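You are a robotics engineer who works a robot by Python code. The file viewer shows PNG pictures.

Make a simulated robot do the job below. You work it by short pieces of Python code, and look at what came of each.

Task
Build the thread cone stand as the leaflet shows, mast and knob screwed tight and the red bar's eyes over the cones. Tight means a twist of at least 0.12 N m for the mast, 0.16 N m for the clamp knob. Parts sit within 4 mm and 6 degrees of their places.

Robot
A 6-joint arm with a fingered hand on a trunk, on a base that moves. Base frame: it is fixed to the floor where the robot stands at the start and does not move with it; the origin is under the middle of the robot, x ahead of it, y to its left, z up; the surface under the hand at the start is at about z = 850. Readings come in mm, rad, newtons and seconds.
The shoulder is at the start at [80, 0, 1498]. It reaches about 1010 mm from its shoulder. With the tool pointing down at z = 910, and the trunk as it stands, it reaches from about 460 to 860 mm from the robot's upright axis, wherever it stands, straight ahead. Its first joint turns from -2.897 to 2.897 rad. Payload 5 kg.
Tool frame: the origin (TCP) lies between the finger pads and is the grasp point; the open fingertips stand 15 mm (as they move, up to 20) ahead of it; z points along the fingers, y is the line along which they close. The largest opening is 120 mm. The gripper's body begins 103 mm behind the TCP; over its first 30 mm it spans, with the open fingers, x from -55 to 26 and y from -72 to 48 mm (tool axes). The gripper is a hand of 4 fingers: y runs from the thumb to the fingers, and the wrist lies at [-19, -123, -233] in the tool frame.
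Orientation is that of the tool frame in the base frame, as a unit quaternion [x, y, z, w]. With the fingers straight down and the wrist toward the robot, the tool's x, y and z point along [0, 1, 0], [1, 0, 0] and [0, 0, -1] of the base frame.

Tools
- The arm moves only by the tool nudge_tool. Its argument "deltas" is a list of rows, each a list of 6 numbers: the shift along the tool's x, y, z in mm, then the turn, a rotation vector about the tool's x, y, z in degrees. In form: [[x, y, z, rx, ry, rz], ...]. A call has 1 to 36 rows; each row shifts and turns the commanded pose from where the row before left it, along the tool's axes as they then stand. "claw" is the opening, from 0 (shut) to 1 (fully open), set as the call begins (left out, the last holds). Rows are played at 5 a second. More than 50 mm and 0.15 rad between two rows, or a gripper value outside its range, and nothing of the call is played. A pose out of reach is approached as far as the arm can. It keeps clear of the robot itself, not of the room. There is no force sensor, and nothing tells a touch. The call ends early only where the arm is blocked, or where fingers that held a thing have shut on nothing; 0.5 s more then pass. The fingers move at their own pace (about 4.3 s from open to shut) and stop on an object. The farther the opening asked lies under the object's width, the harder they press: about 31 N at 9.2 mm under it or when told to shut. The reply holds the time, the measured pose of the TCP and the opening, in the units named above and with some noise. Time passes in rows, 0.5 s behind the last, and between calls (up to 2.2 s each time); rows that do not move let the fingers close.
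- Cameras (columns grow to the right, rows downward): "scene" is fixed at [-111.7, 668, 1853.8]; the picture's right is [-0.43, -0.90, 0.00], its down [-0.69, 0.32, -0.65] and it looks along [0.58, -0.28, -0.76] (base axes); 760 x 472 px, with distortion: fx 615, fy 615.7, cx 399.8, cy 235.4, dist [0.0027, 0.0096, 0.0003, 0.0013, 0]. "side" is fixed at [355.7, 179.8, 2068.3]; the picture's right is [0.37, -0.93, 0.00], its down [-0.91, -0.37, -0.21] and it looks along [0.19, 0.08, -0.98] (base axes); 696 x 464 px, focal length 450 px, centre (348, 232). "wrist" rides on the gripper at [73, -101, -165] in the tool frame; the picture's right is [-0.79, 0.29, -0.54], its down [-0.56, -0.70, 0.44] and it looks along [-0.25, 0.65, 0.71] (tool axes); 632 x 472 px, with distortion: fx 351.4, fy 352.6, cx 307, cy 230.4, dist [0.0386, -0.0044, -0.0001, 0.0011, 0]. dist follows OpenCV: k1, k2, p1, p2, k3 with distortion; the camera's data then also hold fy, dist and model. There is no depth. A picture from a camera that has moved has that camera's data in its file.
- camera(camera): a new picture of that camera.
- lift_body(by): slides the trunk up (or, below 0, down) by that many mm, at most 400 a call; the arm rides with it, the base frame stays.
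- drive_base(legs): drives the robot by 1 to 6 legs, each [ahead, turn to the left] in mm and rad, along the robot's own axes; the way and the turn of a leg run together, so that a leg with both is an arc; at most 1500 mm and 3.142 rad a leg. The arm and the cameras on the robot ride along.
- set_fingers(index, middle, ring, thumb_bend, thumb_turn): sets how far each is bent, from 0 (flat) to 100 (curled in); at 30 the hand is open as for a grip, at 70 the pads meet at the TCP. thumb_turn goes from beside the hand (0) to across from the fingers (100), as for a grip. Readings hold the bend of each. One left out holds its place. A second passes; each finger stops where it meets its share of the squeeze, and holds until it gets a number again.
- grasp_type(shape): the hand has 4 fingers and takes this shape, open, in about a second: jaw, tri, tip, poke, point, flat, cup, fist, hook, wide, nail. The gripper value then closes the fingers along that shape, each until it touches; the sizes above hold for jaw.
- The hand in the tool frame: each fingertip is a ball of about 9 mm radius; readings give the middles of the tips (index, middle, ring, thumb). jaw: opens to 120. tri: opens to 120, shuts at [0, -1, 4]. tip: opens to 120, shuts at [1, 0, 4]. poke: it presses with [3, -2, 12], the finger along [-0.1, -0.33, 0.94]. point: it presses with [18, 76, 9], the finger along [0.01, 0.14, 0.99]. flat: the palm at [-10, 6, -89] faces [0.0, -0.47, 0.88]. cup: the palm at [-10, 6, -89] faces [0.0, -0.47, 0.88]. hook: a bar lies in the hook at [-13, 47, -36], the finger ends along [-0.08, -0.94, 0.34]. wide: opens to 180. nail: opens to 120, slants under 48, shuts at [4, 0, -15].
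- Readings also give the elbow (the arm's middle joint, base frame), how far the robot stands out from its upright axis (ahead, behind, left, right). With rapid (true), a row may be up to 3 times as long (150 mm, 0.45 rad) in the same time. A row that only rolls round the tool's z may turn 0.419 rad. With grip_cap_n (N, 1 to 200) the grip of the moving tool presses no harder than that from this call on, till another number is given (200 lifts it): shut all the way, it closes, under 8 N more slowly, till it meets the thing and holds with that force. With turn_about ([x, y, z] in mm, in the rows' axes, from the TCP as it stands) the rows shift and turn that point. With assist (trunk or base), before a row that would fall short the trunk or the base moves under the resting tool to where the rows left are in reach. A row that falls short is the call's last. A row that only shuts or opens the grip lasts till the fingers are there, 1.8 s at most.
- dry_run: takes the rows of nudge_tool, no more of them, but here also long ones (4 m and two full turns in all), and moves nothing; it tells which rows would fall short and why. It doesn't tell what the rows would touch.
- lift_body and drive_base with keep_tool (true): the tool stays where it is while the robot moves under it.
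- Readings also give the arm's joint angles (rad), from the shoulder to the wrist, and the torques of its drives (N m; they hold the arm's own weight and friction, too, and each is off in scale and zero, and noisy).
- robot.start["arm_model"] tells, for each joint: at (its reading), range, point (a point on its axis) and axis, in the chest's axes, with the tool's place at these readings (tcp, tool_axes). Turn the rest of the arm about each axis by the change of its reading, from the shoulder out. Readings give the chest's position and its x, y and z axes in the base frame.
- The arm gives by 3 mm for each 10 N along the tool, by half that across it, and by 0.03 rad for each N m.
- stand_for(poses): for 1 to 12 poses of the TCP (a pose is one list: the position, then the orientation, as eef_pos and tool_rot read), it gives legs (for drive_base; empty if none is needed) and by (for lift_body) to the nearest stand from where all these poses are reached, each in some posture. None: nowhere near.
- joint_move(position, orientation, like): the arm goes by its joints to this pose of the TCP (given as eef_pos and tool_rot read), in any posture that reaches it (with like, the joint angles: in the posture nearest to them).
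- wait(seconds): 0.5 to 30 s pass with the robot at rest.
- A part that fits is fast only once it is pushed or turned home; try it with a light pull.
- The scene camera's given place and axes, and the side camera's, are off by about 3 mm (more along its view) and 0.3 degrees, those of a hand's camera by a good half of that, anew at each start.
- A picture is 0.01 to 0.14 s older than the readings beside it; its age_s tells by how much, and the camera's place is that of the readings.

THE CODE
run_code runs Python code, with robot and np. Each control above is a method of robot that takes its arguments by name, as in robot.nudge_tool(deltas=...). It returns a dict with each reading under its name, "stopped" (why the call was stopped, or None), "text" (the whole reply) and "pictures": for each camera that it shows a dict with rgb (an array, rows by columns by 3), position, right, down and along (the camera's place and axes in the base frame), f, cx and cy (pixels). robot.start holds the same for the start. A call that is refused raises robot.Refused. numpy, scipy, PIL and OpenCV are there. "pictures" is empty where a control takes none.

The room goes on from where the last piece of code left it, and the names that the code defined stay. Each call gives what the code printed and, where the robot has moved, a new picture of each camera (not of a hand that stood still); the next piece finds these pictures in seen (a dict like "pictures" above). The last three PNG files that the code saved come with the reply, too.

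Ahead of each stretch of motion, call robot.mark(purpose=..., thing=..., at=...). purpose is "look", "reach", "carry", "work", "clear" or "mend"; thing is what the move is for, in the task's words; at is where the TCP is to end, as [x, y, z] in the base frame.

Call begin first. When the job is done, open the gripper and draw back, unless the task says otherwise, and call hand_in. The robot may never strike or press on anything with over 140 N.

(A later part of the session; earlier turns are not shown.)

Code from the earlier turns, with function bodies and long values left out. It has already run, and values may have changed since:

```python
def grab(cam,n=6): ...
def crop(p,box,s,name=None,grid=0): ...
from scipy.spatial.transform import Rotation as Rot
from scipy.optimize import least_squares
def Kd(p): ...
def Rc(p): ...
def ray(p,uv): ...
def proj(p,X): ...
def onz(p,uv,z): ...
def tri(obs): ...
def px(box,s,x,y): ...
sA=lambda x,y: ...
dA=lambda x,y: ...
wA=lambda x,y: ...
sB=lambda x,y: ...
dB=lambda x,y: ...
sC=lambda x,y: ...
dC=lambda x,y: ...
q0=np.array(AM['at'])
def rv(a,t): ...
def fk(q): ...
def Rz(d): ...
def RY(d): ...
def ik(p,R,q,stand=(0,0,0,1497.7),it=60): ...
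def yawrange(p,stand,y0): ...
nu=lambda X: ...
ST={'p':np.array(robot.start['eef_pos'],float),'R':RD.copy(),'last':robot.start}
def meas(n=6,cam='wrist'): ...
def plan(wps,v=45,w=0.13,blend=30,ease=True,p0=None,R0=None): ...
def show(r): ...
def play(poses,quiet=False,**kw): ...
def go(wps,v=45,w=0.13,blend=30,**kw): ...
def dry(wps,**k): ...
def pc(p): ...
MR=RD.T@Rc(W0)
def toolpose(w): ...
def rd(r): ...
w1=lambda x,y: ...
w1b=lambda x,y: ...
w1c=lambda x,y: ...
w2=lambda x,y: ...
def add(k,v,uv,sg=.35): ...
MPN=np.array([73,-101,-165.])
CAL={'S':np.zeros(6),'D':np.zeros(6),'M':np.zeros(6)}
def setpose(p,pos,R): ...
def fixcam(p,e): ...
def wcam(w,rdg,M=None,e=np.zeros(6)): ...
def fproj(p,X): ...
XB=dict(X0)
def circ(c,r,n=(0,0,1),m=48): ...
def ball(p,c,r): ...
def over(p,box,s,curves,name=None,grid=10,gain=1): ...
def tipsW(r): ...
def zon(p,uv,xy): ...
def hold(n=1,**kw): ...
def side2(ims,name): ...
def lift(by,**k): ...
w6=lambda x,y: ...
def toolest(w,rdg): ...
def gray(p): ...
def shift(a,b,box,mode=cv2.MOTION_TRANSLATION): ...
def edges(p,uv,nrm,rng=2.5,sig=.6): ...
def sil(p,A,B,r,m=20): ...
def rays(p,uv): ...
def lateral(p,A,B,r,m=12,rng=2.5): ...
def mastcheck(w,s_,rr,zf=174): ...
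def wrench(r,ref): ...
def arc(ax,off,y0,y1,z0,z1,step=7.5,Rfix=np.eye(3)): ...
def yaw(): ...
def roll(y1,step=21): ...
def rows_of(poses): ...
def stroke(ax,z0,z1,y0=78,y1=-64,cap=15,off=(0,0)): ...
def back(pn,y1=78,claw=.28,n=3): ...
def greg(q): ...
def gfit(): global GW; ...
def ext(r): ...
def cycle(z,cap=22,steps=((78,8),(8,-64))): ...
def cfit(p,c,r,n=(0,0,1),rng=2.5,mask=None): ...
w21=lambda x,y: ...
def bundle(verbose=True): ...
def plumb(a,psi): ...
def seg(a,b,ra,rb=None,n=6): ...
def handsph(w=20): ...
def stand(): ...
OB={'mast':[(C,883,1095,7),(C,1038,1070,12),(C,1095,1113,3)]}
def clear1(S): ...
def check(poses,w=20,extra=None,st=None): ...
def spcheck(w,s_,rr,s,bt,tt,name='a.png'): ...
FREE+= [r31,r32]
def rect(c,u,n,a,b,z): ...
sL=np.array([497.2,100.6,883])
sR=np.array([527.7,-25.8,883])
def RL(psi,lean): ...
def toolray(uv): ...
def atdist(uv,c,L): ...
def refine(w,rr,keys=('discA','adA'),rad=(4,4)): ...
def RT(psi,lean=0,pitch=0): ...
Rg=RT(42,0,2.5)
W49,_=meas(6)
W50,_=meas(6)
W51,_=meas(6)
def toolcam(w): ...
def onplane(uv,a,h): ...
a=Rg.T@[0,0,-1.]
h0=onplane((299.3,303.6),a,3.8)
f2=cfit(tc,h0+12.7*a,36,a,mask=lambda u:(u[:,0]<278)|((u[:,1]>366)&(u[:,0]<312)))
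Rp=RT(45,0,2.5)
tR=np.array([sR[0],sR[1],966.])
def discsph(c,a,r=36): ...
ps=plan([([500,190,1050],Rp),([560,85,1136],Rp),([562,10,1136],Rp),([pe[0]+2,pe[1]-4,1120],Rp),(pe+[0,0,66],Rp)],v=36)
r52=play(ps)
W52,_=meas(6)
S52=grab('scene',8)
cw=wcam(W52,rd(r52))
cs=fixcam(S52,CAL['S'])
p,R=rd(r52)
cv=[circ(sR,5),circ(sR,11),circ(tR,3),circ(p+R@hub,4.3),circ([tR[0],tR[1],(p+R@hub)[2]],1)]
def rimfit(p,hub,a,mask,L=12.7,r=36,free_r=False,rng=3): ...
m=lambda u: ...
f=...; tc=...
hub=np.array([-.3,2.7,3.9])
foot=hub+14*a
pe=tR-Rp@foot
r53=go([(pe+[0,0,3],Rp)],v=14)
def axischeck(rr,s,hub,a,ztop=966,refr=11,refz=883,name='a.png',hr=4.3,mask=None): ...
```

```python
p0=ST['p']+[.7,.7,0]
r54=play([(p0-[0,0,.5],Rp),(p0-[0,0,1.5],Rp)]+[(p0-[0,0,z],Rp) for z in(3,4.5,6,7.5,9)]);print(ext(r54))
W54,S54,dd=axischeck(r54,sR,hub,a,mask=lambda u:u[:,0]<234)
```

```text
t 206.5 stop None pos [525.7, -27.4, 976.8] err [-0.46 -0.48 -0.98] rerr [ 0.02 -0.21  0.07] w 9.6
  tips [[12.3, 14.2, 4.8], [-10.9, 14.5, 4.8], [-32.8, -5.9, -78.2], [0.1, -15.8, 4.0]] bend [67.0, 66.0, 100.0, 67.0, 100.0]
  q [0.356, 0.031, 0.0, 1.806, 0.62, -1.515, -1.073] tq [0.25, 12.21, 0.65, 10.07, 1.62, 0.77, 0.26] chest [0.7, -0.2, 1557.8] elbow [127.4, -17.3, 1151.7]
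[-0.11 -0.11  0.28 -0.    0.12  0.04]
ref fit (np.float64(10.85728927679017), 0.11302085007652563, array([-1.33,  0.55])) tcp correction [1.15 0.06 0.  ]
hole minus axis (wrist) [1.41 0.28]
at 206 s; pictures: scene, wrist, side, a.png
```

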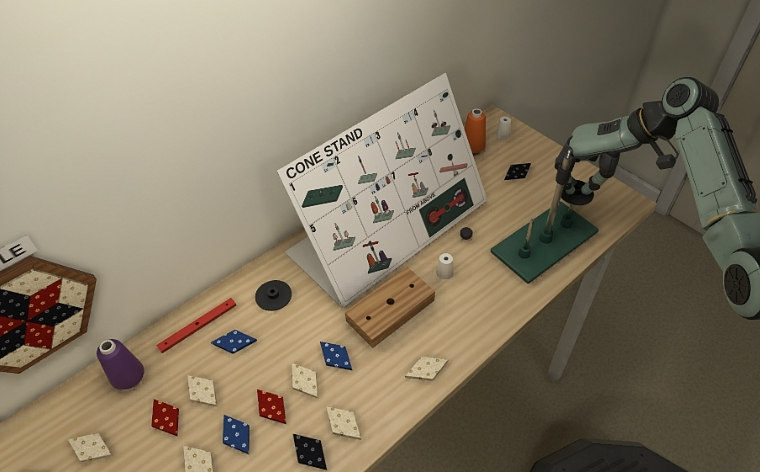

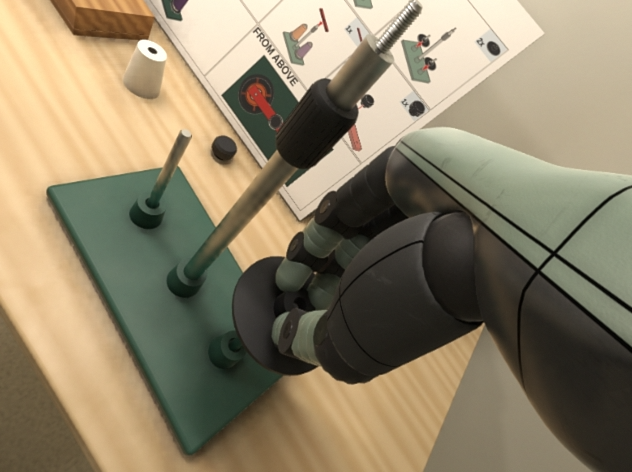

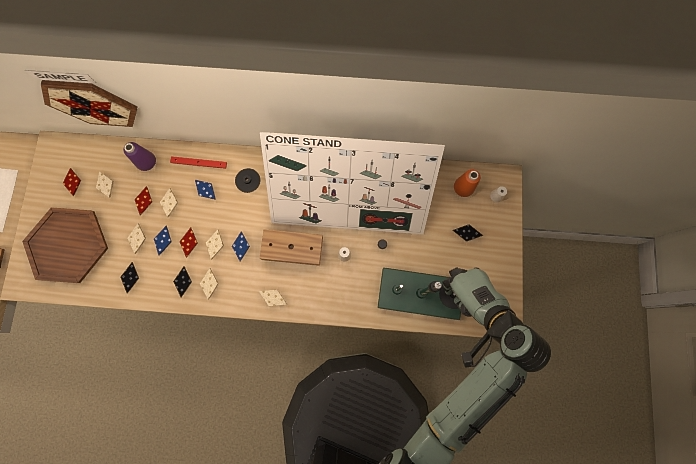

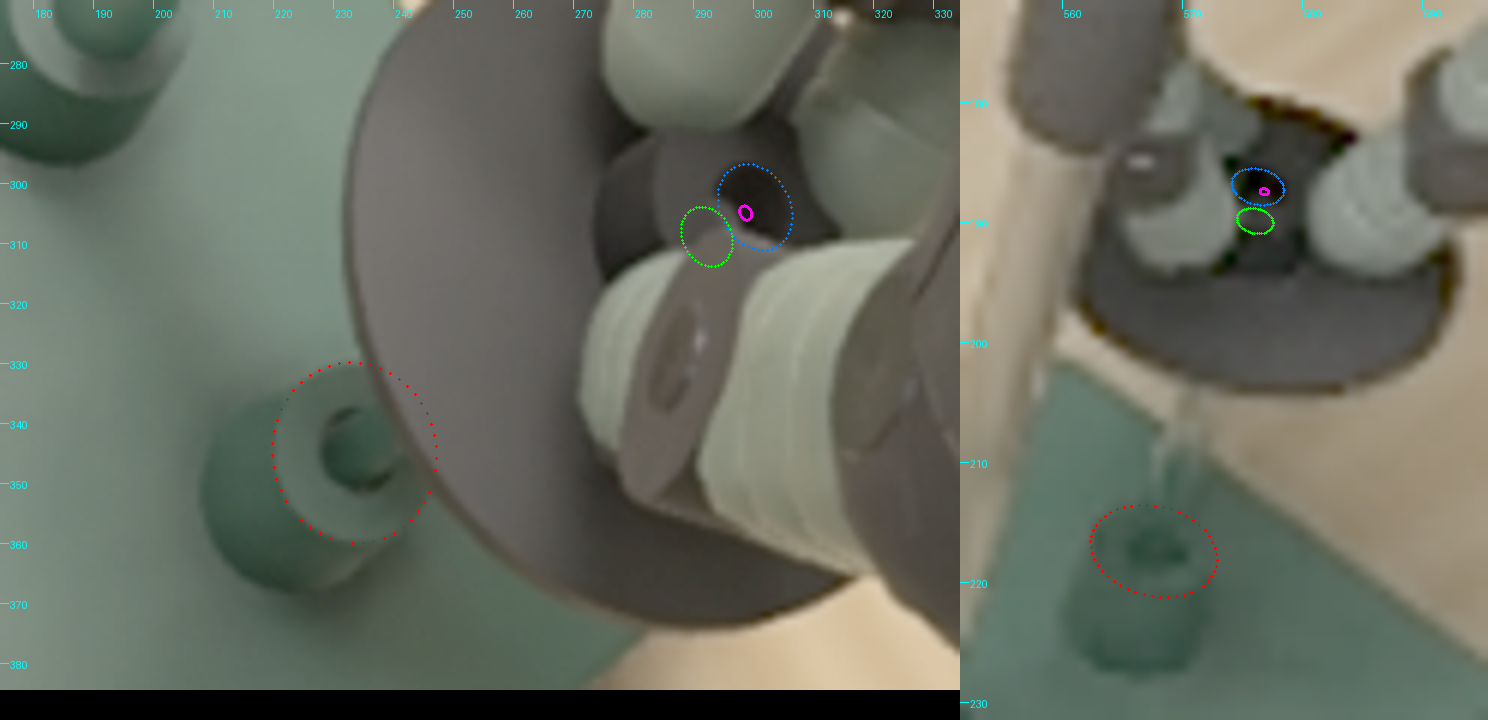

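```python
p1=np.array([ST['p'][0]-.5,ST['p'][1]-.3,935]);check([(p1,Rp),(p1-[0,0,35],Rp)],w=30)
r55=go([(p1,Rp)],v=9);e=ext(r55);print(e)
if abs(e[2])<4:
    r55=go([(p1-[0,0,34],Rp)],v=7);e=ext(r55);print(e)
W55,_=meas(6);S55=grab('scene',8)
cw=wcam(W55,rd(r55));cs=fixcam(S55,CAL['S'])
cv=[circ(sR+[0,0,2],36),circ(tR,4),circ(sR+[0,0,14],11)]
side2([over(cw,(205,230,385,385),5,cv,gain=1.8),over(cs,(540,175,600,240),11,cv,gain=2)],'a.png')
```

```text
n 2 ik 0.0 [ 0.35  0.02  0.    1.59  0.64 -1.34 -1.2 ] {'mast': (15.1, 0), 'spindles': (11.4, 0), 'leaflet': (151.0, 1), 'wall': (332.4, 1)}
t 208.1 stop None pos [524.6, -28.9, 934.2] err [-1.06 -1.68 -0.8 ] rerr [ 0.17 -0.15  0.08] w 9.6
  tips [[12.3, 14.2, 4.8], [-10.9, 14.5, 4.8], [-32.8, -5.9, -78.2], [0.1, -15.8, 4.0]] bend [67.0, 66.0, 100.0, 67.0, 100.0]
  q [0.358, 0.017, 0.0, 1.695, 0.628, -1.415, -1.148] tq [0.03, 11.92, 0.7, 10.53, 1.6, 0.62, 0.27] chest [0.7, -0.3, 1557.8] elbow [121.4, -15.6, 1151.5]
[ 0.52 -0.02 -0.69  0.1   0.12  0.08]
t 209.8 stop None pos [525.0, -28.7, 901.8] err [-0.66 -1.48  0.8 ] rerr [ 0.08 -0.36 -0.03] w 9.6
  tips [[12.3, 14.2, 4.8], [-10.9, 14.5, 4.8], [-32.8, -5.9, -78.2], [0.1, -15.8, 4.0]] bend [67.0, 66.0, 100.0, 67.0, 100.0]
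  q [0.36, 0.021, 0.0, 1.597, 0.641, -1.339, -1.206] tq [0.37, 10.44, 0.7, 8.92, 1.1, 0.32, 0.21] chest [0.2, -0.1, 1557.9] elbow [124.6, -16.8, 1151.2]
[0.84 0.46 2.83 0.04 0.09 0.03]
at 210 s; pictures: scene, wrist, side, a.png
```

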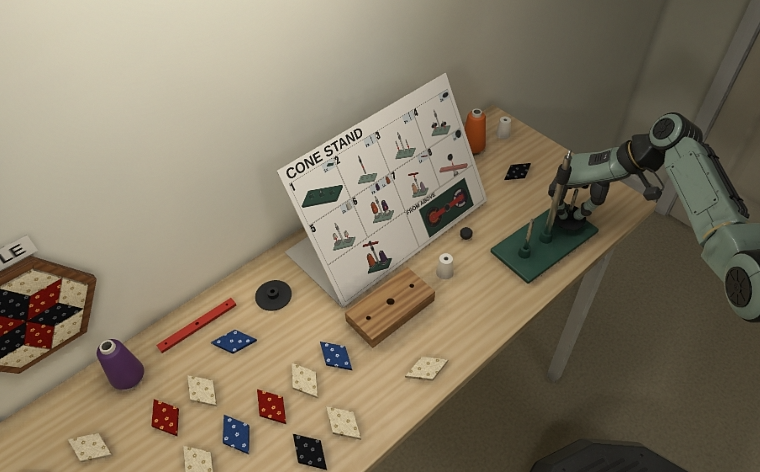

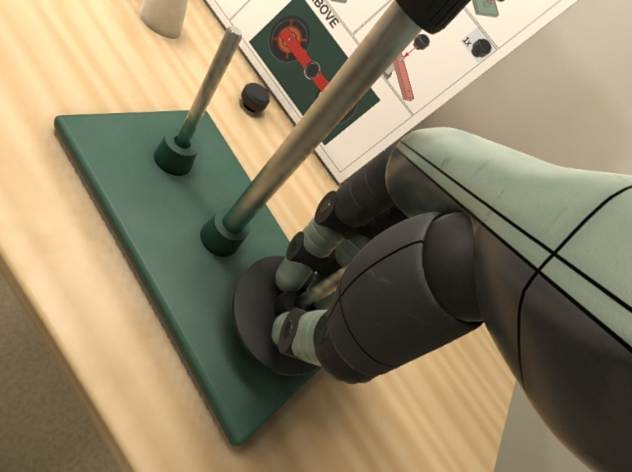

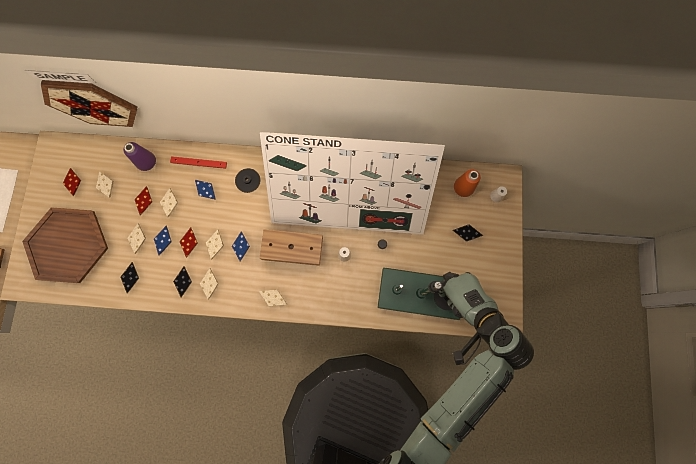

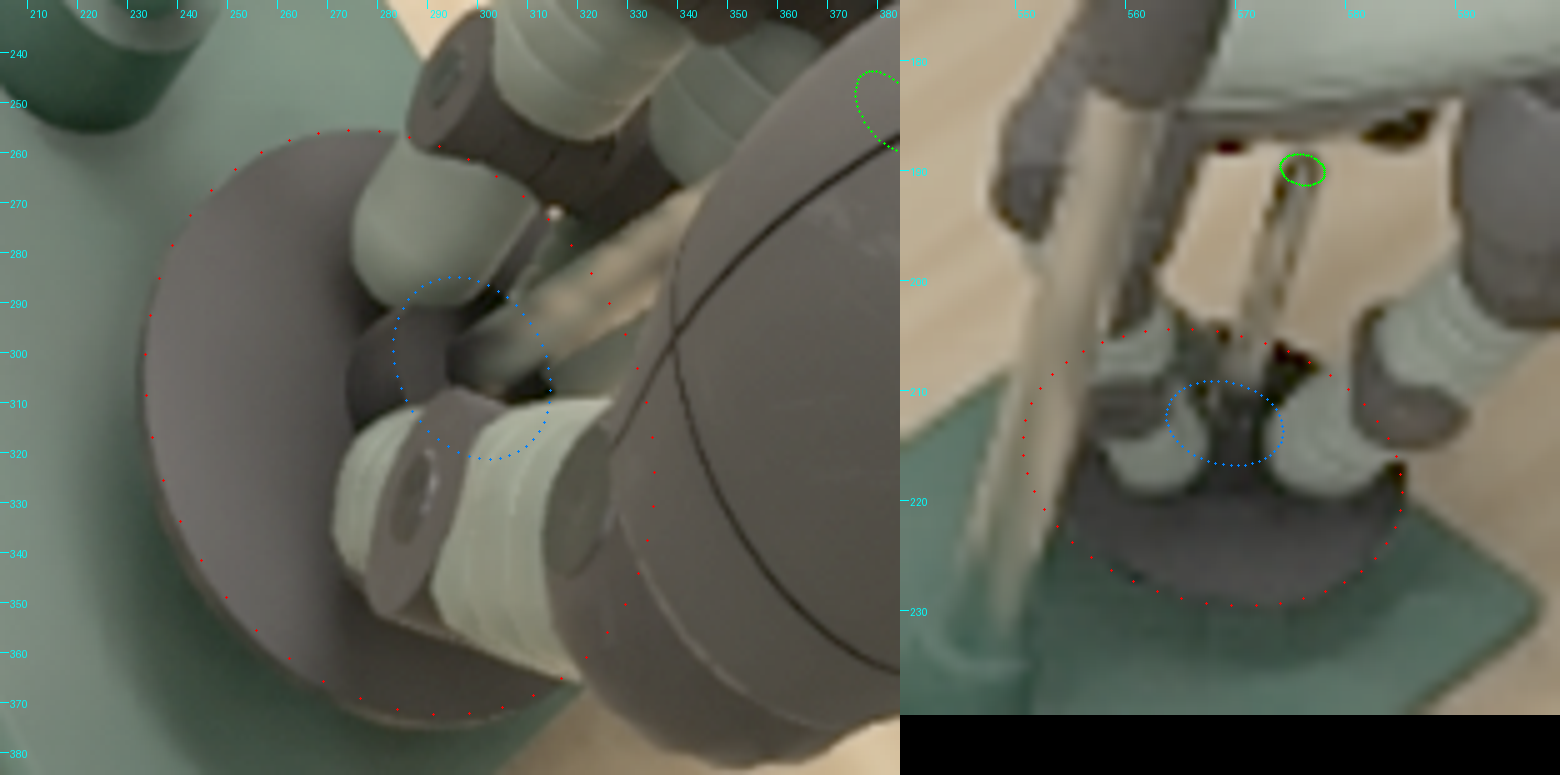

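```python
dB_=XB['discB'];Rg=RT(27,10,4.4);gp=np.array([0,.5,4.])
pg=np.array([dB_[0],dB_[1],868.2])-Rg@gp;print(pg)
for tz in(1420,1400,1380,1360):
    s=stand();print(tz,ik(pg,Rg,[-.8,.9,0,.6,-.3,-1.,.3],(s[0],s[1],s[2],tz))[:2])
p0=ST['p']
ps=[(p0+[0,0,.5],Rp),(p0+[0,0,1],Rp),(p0+[0,0,3],Rp)]
ps+=plan([(p0+[1,-1,95],Rp),([533,-34,1128],RT(35)),([565,50,1136],RT(30)),([545,420,1120],Rg),([570,570,1100],Rg),(pg+[0,0,215],Rg)],p0=ps[-1][0],R0=Rp)
check(ps,w=32);print(robot.dry_run(deltas=rows_of(ps))['text'])
s=stand();check([(pg+[0,0,z],Rg) for z in(20,10,0)],w=32,st=(s[0],s[1],s[2],1363))
for dz in(50,100,150):check([(pg+[0,0,215-dz],Rg)],w=32,st=(s[0],s[1],s[2],1558-dz))
```

```text
[626.02 600.34 872.09]
1420 (array([-0.93,  1.09,  0.  ,  0.09, -0.67, -0.67,  0.81]), np.float64(17.83442578452738))
1400 (array([-0.93,  1.05,  0.  ,  0.23, -0.63, -0.76,  0.74]), np.float64(9.702184089574198))
1380 (array([-0.93,  0.99,  0.  ,  0.41, -0.57, -0.86,  0.65]), np.float64(0.0065109224288238485))
1360 (array([-0.93,  0.95,  0.  ,  0.56, -0.53, -0.95,  0.58]), np.float64(0.042835538993122764))
n 25 ik 0.0 [-0.93  0.93  0.    0.64 -0.51 -1.01  0.54] {'mast': (15.2, 4), 'spindles': (12.3, 2), 'leaflet': (50.7, 24), 'wall': (52.3, 24)}
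every row is in reach
fingertips at the last pose, as now bent (base frame): [[632.0, 616.0, 1081.0], [643.0, 597.0, 1085.0], [623.0, 578.0, 1169.0], [611.0, 592.0, 1082.0]]
n 3 ik 0.0 [-0.93  0.95  0.    0.54 -0.53 -0.94  0.59] {'mast': (258.9, 0), 'spindles': (259.3, 0), 'leaflet': (38.8, 2), 'wall': (52.3, 0)}
n 1 ik 0.0 [-0.93  0.93  0.    0.64 -0.51 -1.01  0.54] {'mast': (306.8, 0), 'spindles': (358.4, 0), 'leaflet': (46.7, 0), 'wall': (52.3, 0)}
n 1 ik 0.0 [-0.93  0.93  0.    0.64 -0.51 -1.01  0.54] {'mast': (284.8, 0), 'spindles': (321.0, 0), 'leaflet': (42.9, 0), 'wall': (52.3, 0)}
n 1 ik 0.0 [-0.93  0.93  0.    0.64 -0.51 -1.01  0.54] {'mast': (268.7, 0), 'spindles': (286.7, 0), 'leaflet': (41.0, 0), 'wall': (52.3, 0)}
at 210 s; pictures: scene, wrist, side
```

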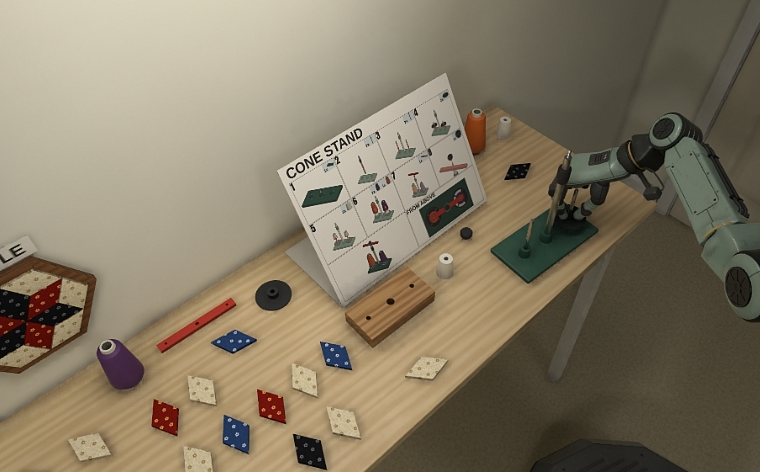

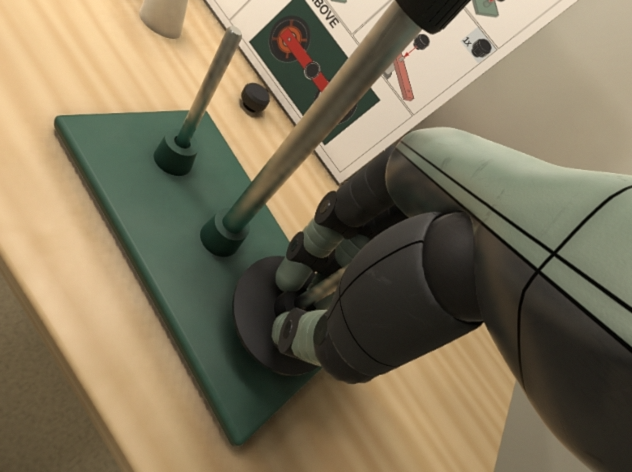

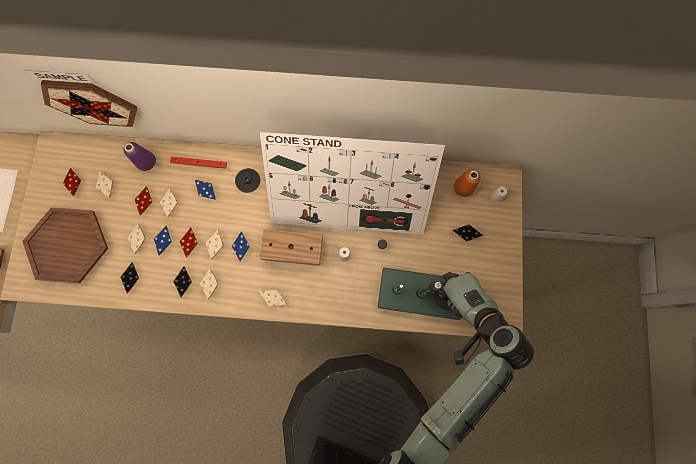

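```python
robot.mark(purpose='clear',thing='first disc',at=ps[7][0].tolist())
r=play(ps[:3],claw=0.24,quiet=True)
robot.mark(purpose='reach',thing='second disc',at=pg.tolist())
r56=play(ps[3:]);FREE.append(r56);W56,_=meas(6);S56=grab('scene',8);D56=grab('side',8)
OB['discR']=[(sR,883,886,36),(sR,886,897,11)]
r57=lift(-195);FREE.append(r57);gfit();W57,_=meas(6)
cw=wcam(W57,rd(r57));f=cfit(cw,dB_,4.3);print(f,onz(cw,f[0],867.5),dB_)
over(cw,(190,230,350,390),6,[circ(dB_,4.3),circ(dB_,11),circ(dB_-[0,0,12],36)],'a.png',gain=1.8)
```

```text
t 217.2 stop None pos [624.3, 600.8, 1084.6] err [-1.72  0.46 -2.49] rerr [-0.01  0.04  0.15] w 30.0
  tips [[11.8, 23.6, 3.1], [-10.7, 23.5, 4.6], [-33.0, -8.4, -65.0], [0.3, -23.9, 3.4]] bend [61.0, 60.0, 95.0, 60.0, 100.0]
  q [-0.932, 0.922, 0.0, 0.665, -0.503, -1.018, 0.536] tq [0.48, 30.03, 0.52, 10.92, -0.29, 1.28, 0.26] chest [0.5, 0.0, 1557.8] elbow [289.5, 279.4, 1340.3]
t 220.2 stop None pos [624.0, 598.5, 891.1] err [-2.02 -1.84 -0.99] rerr [0.06 0.13 0.05] w 30.0
  tips [[11.8, 23.6, 3.1], [-10.7, 23.5, 4.6], [-33.0, -8.4, -65.0], [0.3, -23.9, 3.4]] bend [61.0, 60.0, 95.0, 60.0, 100.0]
  q [-0.932, 0.92, 0.0, 0.665, -0.503, -1.016, 0.536] tq [0.11, 30.56, 0.65, 10.49, -0.47, 1.29, 0.34] chest [-0.2, 0.8, 1362.9] elbow [289.3, 282.7, 1149.4]
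(array([276.63, 312.53]), np.float64(4.277383768797012), 0.10069823659121502, array([-0.86,  1.34])) [625.9  599.79 867.5 ] [627.05 600.09 867.49]
at 220 s; pictures: scene, wrist, side, a.png
```

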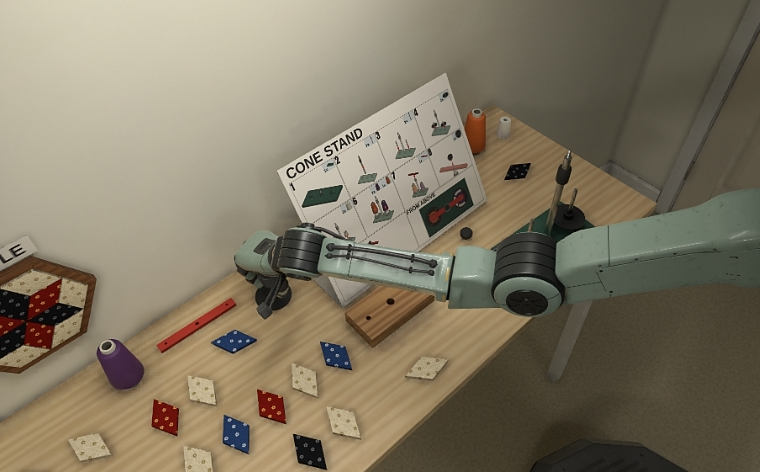

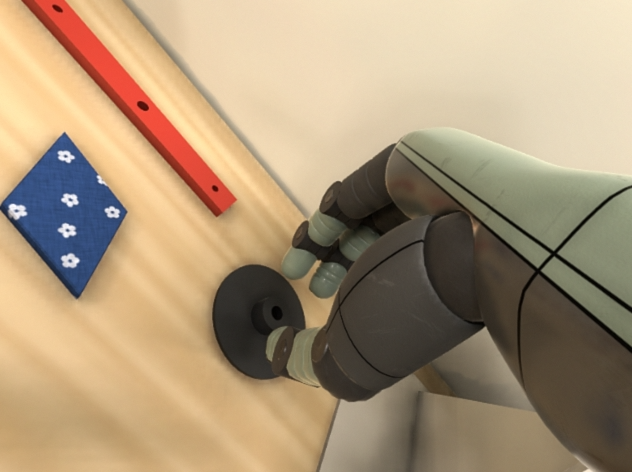

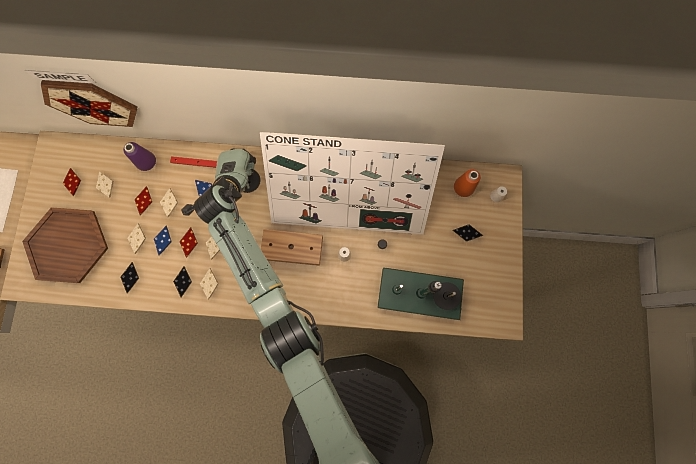

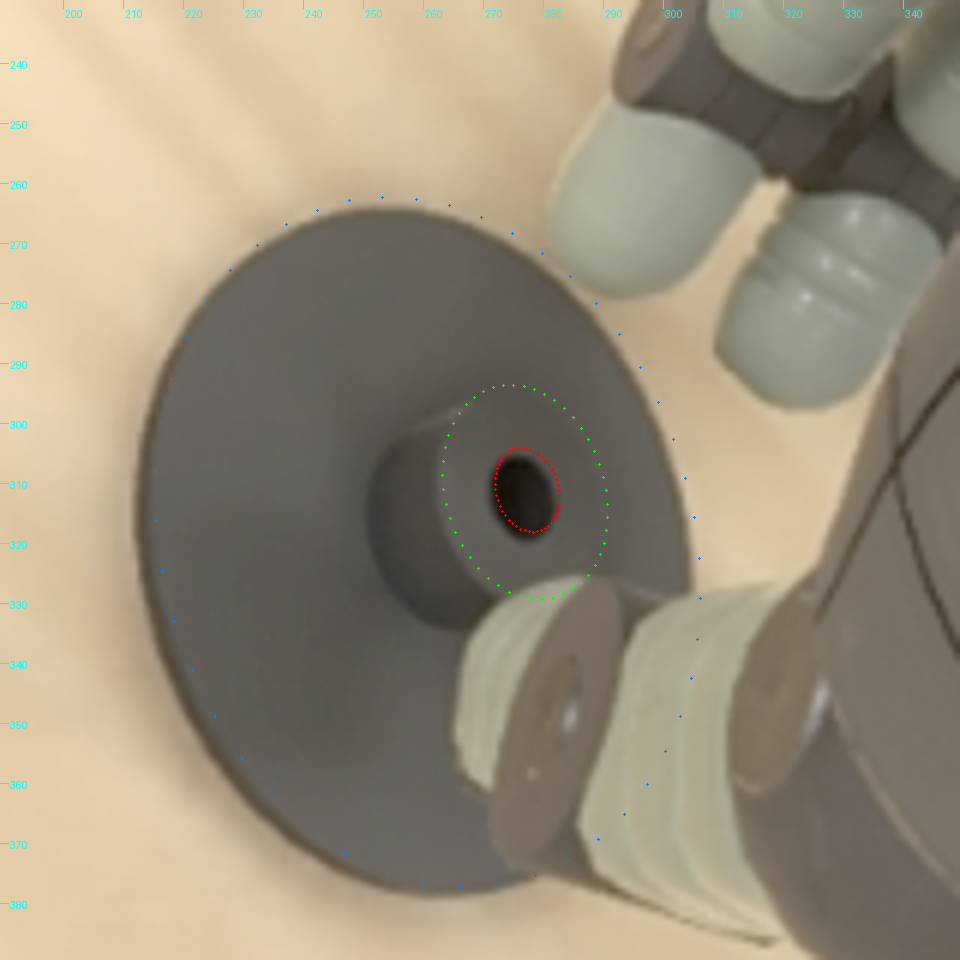

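```python
r58=go([(pg+[-.5,.3,.4],Rg)],v=5);e=ext(r58);print(e)
if e[2]<1.2: r58=go([(ST['p']+[0,0,-1],Rg)],v=2);e=ext(r58);print(e)
W58,_=meas(6)
r59=play([(ST['p']+[0,0,.8 if e[2]>2 else 0],Rg)]*2,claw=0,grip_cap_n=10);print(ext(r59));W59,_=meas(6)
robot.mark(purpose='carry',thing='second disc',at=[sL[0],sL[1],902])
r60=go([(ST['p']+[0,0,18],Rg)],v=6);W60,_=meas(6)
side2([over(w,(225,250,345,380),4,[],gain=1.8) for w in(W58,W59,W60)],'a.png')
a=Rg.T@[0,0,-1.]
```

```text
t 221.5 stop None pos [624.5, 600.0, 872.5] err [-1.02 -0.64  0.01] rerr [0.16 0.07 0.06] w 29.8
  tips [[11.8, 23.6, 3.1], [-10.7, 23.5, 4.6], [-33.0, -8.4, -65.0], [0.3, -23.9, 3.4]] bend [61.0, 60.0, 95.0, 60.0, 100.0]
  q [-0.932, 0.934, 0.0, 0.581, -0.525, -0.955, 0.578] tq [0.23, 28.82, 0.65, 10.1, -0.2, 0.95, 0.25] chest [-0.2, 0.8, 1362.9] elbow [289.8, 281.6, 1153.1]
[ 0.6   0.75  1.09 -0.06 -0.04 -0.08]
t 222.2 stop None pos [624.3, 600.5, 872.6] err [-1.22 -0.14  1.11] rerr [0.06 0.13 0.05] w 28.3
  tips [[11.8, 23.6, 3.1], [-10.7, 23.5, 4.6], [-33.0, -8.4, -65.0], [-0.4, -24.3, 3.6]] bend [61.0, 60.0, 95.0, 61.0, 100.0]
  q [-0.932, 0.939, 0.0, 0.569, -0.525, -0.951, 0.579] tq [0.26, 27.72, 0.67, 8.94, -0.14, 0.71, 0.23] chest [-0.5, 0.5, 1362.9] elbow [286.4, 282.7, 1153.5]
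[ 0.5   0.79  2.88  0.   -0.02 -0.03]
t 223.9 stop None pos [623.7, 599.4, 871.8] err [-1.82 -1.24 -0.49] rerr [ 0.1  -0.02  0.06] w 9.9
  tips [[12.9, 14.4, 4.7], [-11.2, 17.1, 5.0], [-32.9, -8.2, -73.3], [0.5, -13.7, 3.7]] bend [66.0, 65.0, 99.0, 67.0, 100.0]
  q [-0.934, 0.937, 0.0, 0.571, -0.529, -0.949, 0.583] tq [-0.03, 28.09, 0.55, 9.65, -0.16, 0.76, 0.31] chest [-0.3, 0.7, 1362.9] elbow [290.6, 283.2, 1153.8]
[ 1.08  0.82  1.79 -0.02  0.03  0.05]
t 225.4 stop None pos [623.0, 600.4, 888.5] err [-2.52 -0.24 -1.79] rerr [0.06 0.13 0.05] w 9.9
  tips [[12.9, 14.4, 4.7], [-12.0, 14.9, 4.0], [-33.5, -4.7, -77.6], [-1.5, -12.8, 3.4]] bend [66.0, 67.0, 100.0, 67.0, 100.0]
  q [-0.932, 0.923, 0.0, 0.656, -0.504, -1.011, 0.541] tq [0.02, 30.13, 0.63, 10.9, -0.33, 1.09, 0.26] chest [0.0, 1.1, 1362.9] elbow [289.0, 279.9, 1149.5]
at 225 s; pictures: scene, wrist, side, a.png
```

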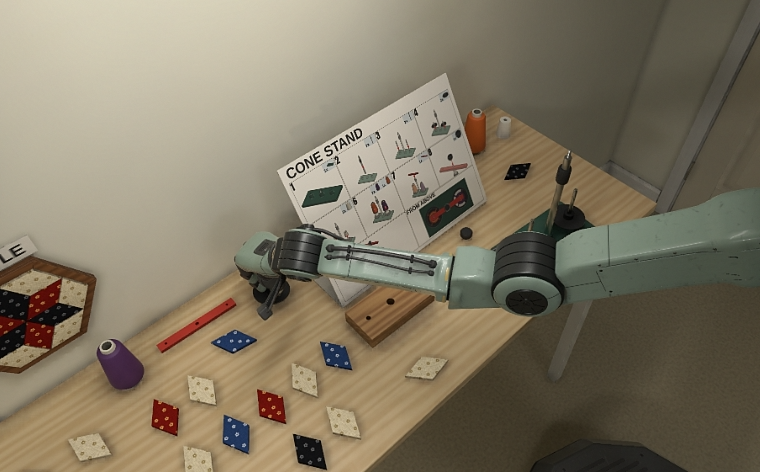

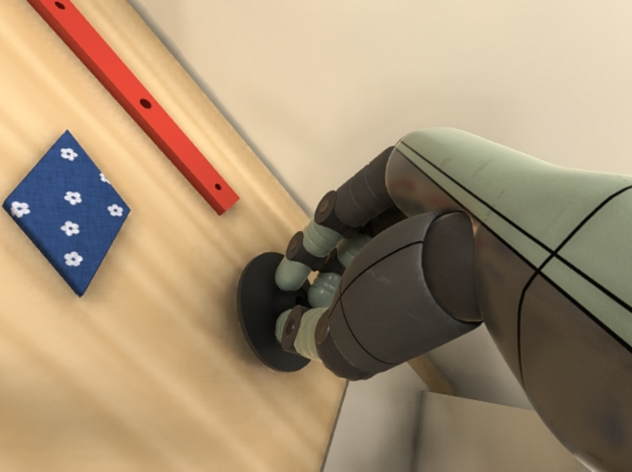

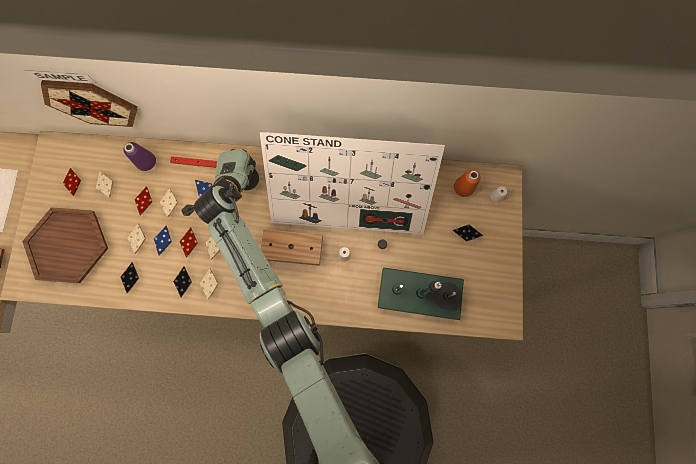

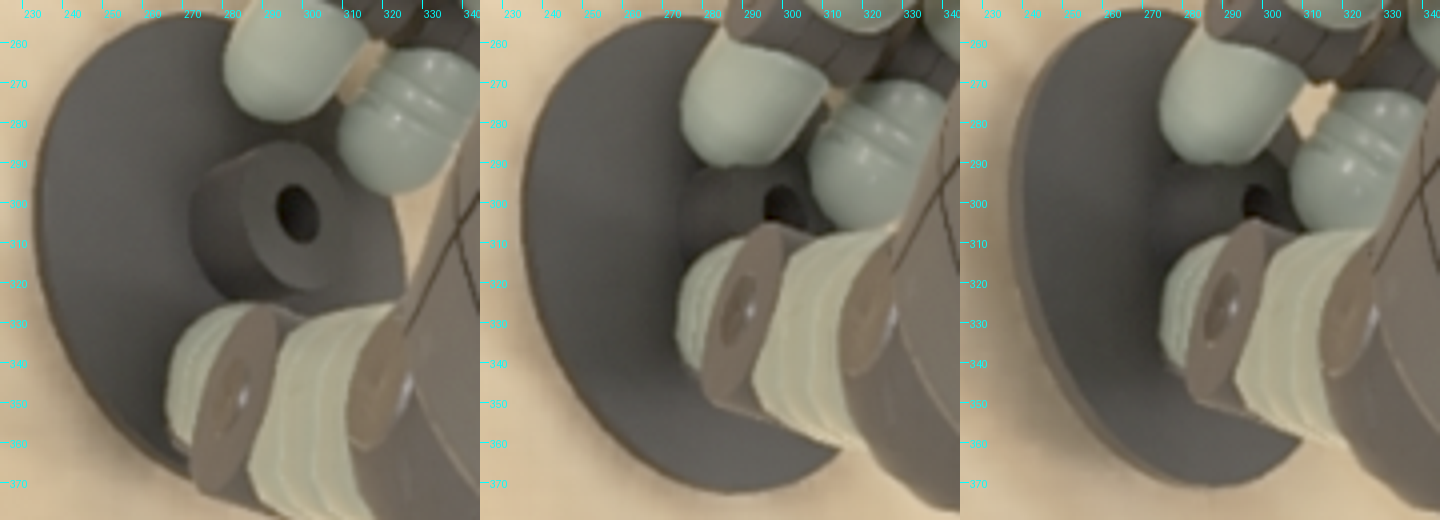

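```python
def fitcircles(p,c0,a0,specs,rngs=(5,3,2,1.5),zsig=1.5):
    """specs: (offset along axis, radius, mask, weight). fits centre and axis"""
    a0=a0/np.linalg.norm(a0);e1=np.cross(a0,[0,1,0]);e1/=np.linalg.norm(e1);e2=np.cross(a0,e1);x=np.zeros(5)
    def ca(x):
        b=a0+e1*x[3]/50+e2*x[4]/50;return c0+x[:3],b/np.linalg.norm(b)
    def mod(x):
        c,b=ca(x);return [fproj(p,circ(c+L*b,r_,b,60)) for L,r_,_,_ in specs]
    for rg in rngs:
        E=[]
        for u,(L,r_,mk,wt) in zip(mod(x),specs):
            t=np.roll(u,-1,0)-np.roll(u,1,0);nr=np.c_[t[:,1],-t[:,0]];nr/=np.linalg.norm(nr,axis=1)[:,None]
            e,st=edges(p,u,nr,min(rg,r_*.6));E.append((e,nr,(st>0)&mk(u),wt))
        s=least_squares(lambda x:np.concatenate([wt*((u-e)*nr).sum(1)[ok] for u,(e,nr,ok,wt) in zip(mod(x),E)]+[[x[:3]@a0/zsig]]),x,loss='soft_l1',f_scale=.4);x=s.x
    return ca(x)+(float(np.median(np.abs(s.fun))),)
far=lambda u:((u[:,1]<262)&(u[:,0]<280)&(u[:,0]>262))|((u[:,1]>362)&(u[:,0]>288)&(u[:,0]<308))
near=lambda u:(u[:,0]<270)&(u[:,1]>275)
res={};ims=[]
for nm,w,uv,ymax in[(58,W58,(299,303),320),(59,W59,(301,303),305),(60,W60,(300.3,303),303)]:
    tc=toolcam(w);h=onplane(uv,a,4.8)
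    nr_=(lambda u:(u[:,0]<258)&(u[:,1]>275)) if nm==58 else near
    fr_=(lambda u:((u[:,1]<262)&(u[:,0]<280)&(u[:,0]>262))|((u[:,0]>315)&(u[:,1]>300)&(u[:,1]<323))) if nm==58 else far
    c,b,e=fitcircles(tc,h,a+(np.array([.08,-.08,0]) if nm==60 else 0),[(0,4.3,lambda u:u[:,1]<ymax,.7),(12,36,fr_,1.5),(14,36,nr_,1)])
    res[nm]=(c,b);print(nm,c,b,e,np.degrees(np.arccos(b@a)))
    ims.append(over(tc,(225,245,345,380),4,[circ(c,4.3,b),circ(c,11,b),circ(c+12*b,36,b),circ(c+14*b,36,b)],gain=2))
print(a);side2(ims,'a.png')
```

```text
58 [0.96 2.34 3.37] [ 0.17 -0.09  0.98] 0.10485448549168228 0.8475748233462038
59 [-0.69  3.64  4.78] [ 0.14 -0.06  0.99] 0.16271370714345407 1.96548738833577
60 [-0.69  4.43  6.51] [ 0.27 -0.1   0.96] 0.2701486932590318 5.923262475189939
[ 0.17 -0.08  0.98]
at 225 s; pictures: a.png
```

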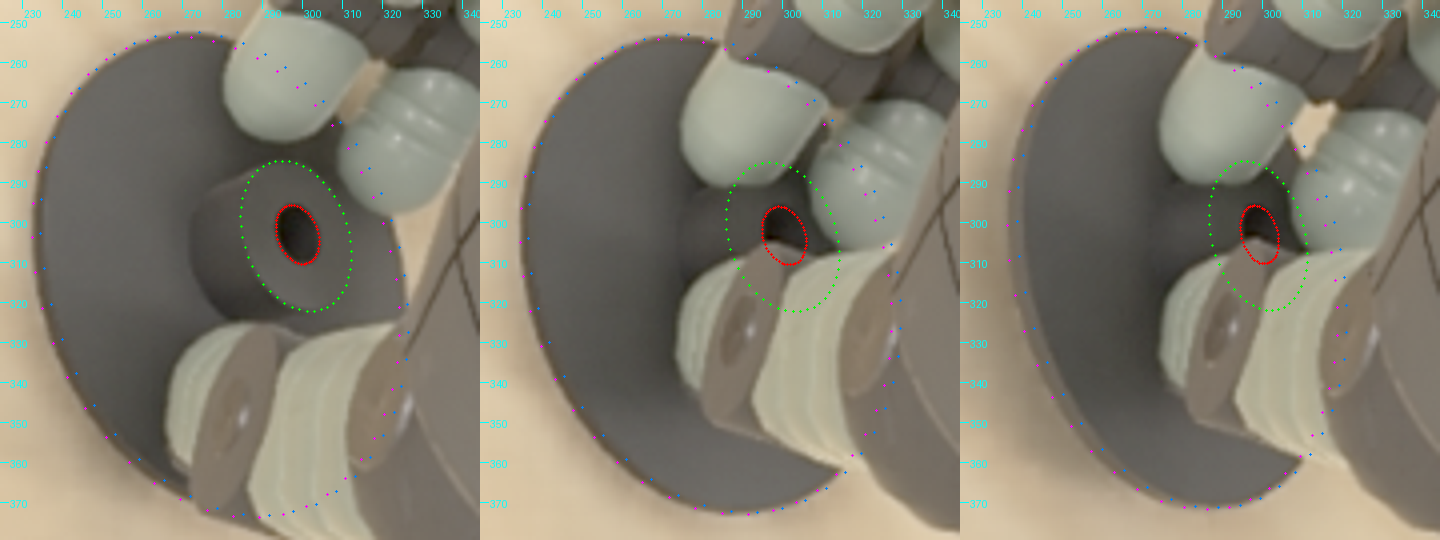

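```python
r61=robot.wait(seconds=1.5);show(r61);ST['last']=r61
W61,_=meas(6)
def discpose(w,c,b,ymax=303):
    tc=toolcam(w);c,b,e=fitcircles(tc,c,b,[(0,4.3,lambda u:u[:,1]<ymax,.7),(12,36,far,1.5),(14,36,near,1)],rngs=(3,2,1.5),zsig=.7);print(c,b.round(3).tolist(),e)
    return c,b,over(tc,(225,245,345,380),5,[circ(c,4.3,b),circ(c,11,b),circ(c+12*b,36,b),circ(c+14*b,36,b)],gain=2)
c0_,b0_,i0=discpose(W60,*res[60]);c1,b1,i1=discpose(W61,*res[60]);side2([i0,i1],'a.png')
print(shift(W60,W61,(230,245,275,330)),shift(W60,W61,(260,355,310,380)))
```

```text
t 226.9 stop None pos [622.9, 600.3, 888.3] err [-2.62 -0.34 -1.99] rerr [0.06 0.13 0.05] w 10.0
  tips [[12.9, 14.4, 4.7], [-12.0, 14.9, 4.0], [-33.5, -4.7, -77.6], [-1.5, -12.8, 3.4]] bend [66.0, 67.0, 100.0, 67.0, 100.0]
  q [-0.932, 0.923, 0.0, 0.654, -0.504, -1.011, 0.541] tq [0.12, 30.42, 0.55, 10.86, -0.4, 1.21, 0.3] chest [0.0, 1.0, 1362.9] elbow [289.0, 279.9, 1149.5]
[-0.7   4.46  6.61] [0.272, -0.103, 0.957] 0.2595894786999019
[-0.75  4.7   6.55] [0.264, -0.102, 0.959] 0.1990050295126591
(0.999, array([ 0.2 , -0.12], dtype=float32), 0.0) (0.989, array([ 0.28, -0.29], dtype=float32), 0.0)
at 227 s; pictures: scene, wrist, side, a.png
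```

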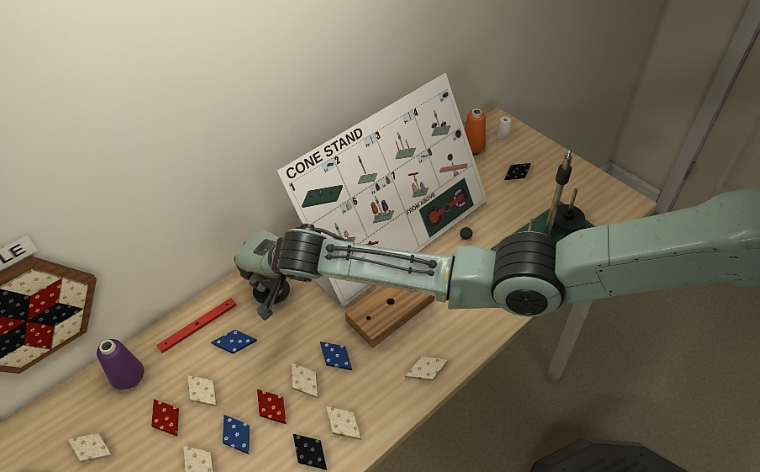

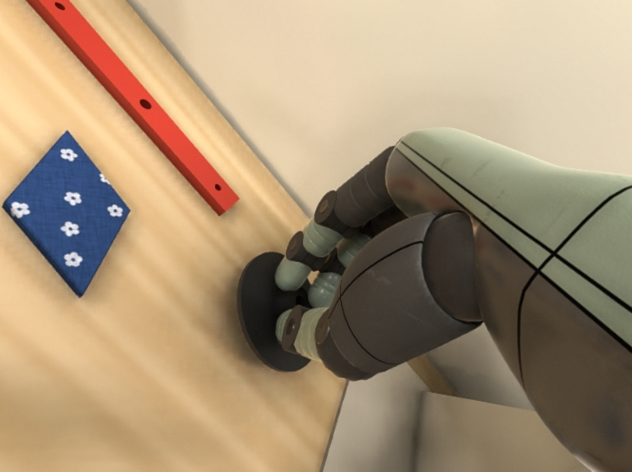

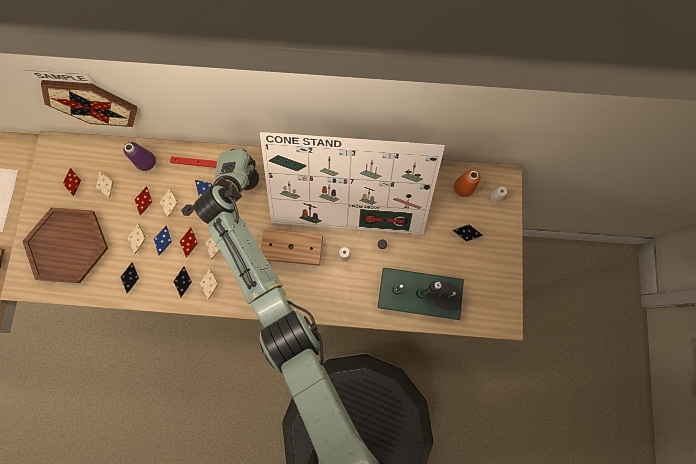

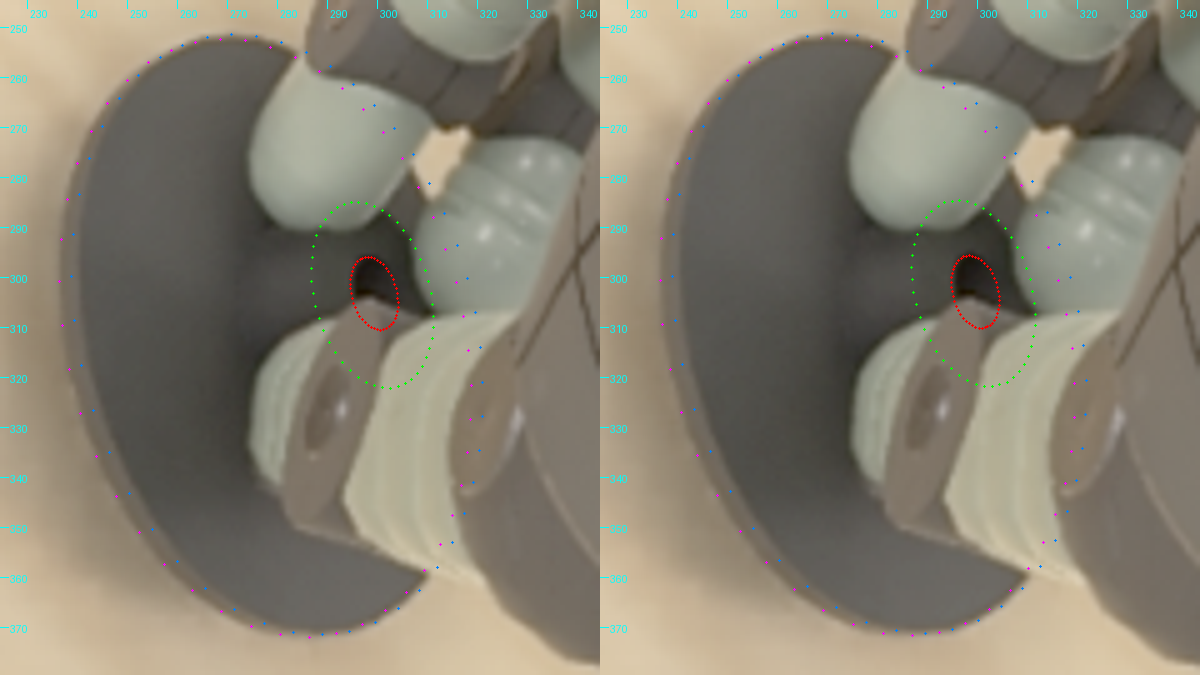

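```python
s=stand()
for tz in(1470,1455,1440):
    print(tz,ik([851,-67,888],RT(10,0,2.5),[0,.9,0,.6,0,-1.,0],(s[0],s[1],s[2],tz))[:2],ik([sL[0],sL[1],1065],RT(30,12,2.5),q0,(s[0],s[1],s[2],tz))[:2],ik([sR[0],sR[1],1015],RT(45,0,2.5),q0,(s[0],s[1],s[2],tz))[:2])
hub,a=c1,b1;foot=hub+14*a;Rp=plumb(a,33);tL=np.array([sL[0],sL[1],966.]);pe=tL-Rp@foot
r62=lift(90)
ps=plan([([535,545,1000],Rp),([485,330,1005],Rp),(pe+[-5,22,16],Rp),(pe+[0,0,6],Rp)],v=34)
check(ps,extra=discsph(foot,a));check([(pe-[0,0,z],Rp) for z in(0,20,40,60,83)],w=28)
r63=play(ps);W63,_=meas(8)
c2,b2,i2=discpose(W63,c1,b1)
W63,S63,dd=axischeck(r63,sL,c2+14*b2,b2,mask=lambda u:u[:,0]<240)
i2.save('b.png')
```

```text
1470 (array([ 0.17,  0.84,  0.  ,  0.5 ,  0.33, -0.71, -0.53]), np.float64(0.008755973559581832)) (array([-0.2 ,  0.  ,  0.  ,  2.41,  0.05, -1.7 , -0.38]), np.float64(0.00010483045073431559)) (array([ 0.35,  0.14,  0.  ,  2.07,  0.64, -1.81, -0.85]), np.float64(0.0007225238898074597))
1455 (array([ 0.17,  0.81,  0.  ,  0.61,  0.31, -0.79, -0.49]), np.float64(0.0015721015741109394)) (array([-0.2 ,  0.03,  0.  ,  2.44,  0.05, -1.76, -0.37]), np.float64(0.00012776781225509558)) (array([ 0.35,  0.16,  0.  ,  2.09,  0.64, -1.85, -0.82]), np.float64(0.00027071401977107315))
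1440 (array([ 0.17,  0.79,  0.  ,  0.69,  0.29, -0.85, -0.46]), np.float64(0.0005521212115275067)) (array([-0.2 ,  0.07,  0.  ,  2.46,  0.05, -1.81, -0.37]), np.float64(0.00016245923415008788)) (array([ 0.35,  0.18,  0.  ,  2.11,  0.65, -1.89, -0.8 ]), np.float64(0.00022504632417596465))
t 228.5 stop None pos [624.9, 598.3, 978.2] err [-0.62 -2.34 -2.09] rerr [0.06 0.13 0.05] w 10.3
  tips [[12.9, 14.4, 4.7], [-12.0, 14.9, 4.0], [-33.5, -4.7, -77.6], [-1.5, -12.8, 3.4]] bend [66.0, 67.0, 100.0, 67.0, 100.0]
  q [-0.932, 0.92, 0.0, 0.66, -0.504, -1.012, 0.539] tq [0.13, 30.55, 0.69, 11.11, -0.32, 1.11, 0.25] chest [1.2, 1.4, 1454.4] elbow [287.5, 279.8, 1238.4]
n 19 ik 0.0 [-0.2  -0.17  0.    2.35  0.06 -1.39 -0.46] {'mast': (21.7, 18), 'spindles': (13.5, 16), 'discR': (102.5, 18), 'leaflet': (29.8, 2), 'wall': (69.0, 0)}
n 5 ik 0.0 [-0.2  -0.25  0.    2.14  0.07 -1.1  -0.48] {'mast': (23.5, 3), 'spindles': (0.7, 4), 'discR': (79.6, 4), 'leaflet': (138.1, 4), 'wall': (336.7, 0)}
t 232.7 stop None pos [489.5, 98.7, 989.9] err [-1.93 -0.99 -1.71] rerr [0.3  0.07 0.22] w 9.8
  tips [[12.9, 14.4, 4.7], [-11.5, 15.1, 5.4], [-33.5, -4.7, -77.6], [0.9, -12.6, 3.2]] bend [66.0, 66.0, 100.0, 67.0, 100.0]
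  q [-0.19, -0.173, 0.0, 2.344, 0.077, -1.384, -0.461] tq [-0.22, 6.6, 0.56, 9.19, 0.52, 1.31, 0.34] chest [-0.3, 0.4, 1454.0] elbow [46.4, -4.5, 1049.8]
[-0.74  4.67  7.43] [0.318, -0.118, 0.941] 0.1242347770705699
ref fit (np.float64(11.006557736639692), 0.10407625068629045, array([-1.51, -0.32])) tcp correction [ 1.08 -0.76  0.  ]
hole minus axis (wrist) [-1.33 -1.24]
at 233 s; pictures: scene, wrist, side, a.png, b.png
```

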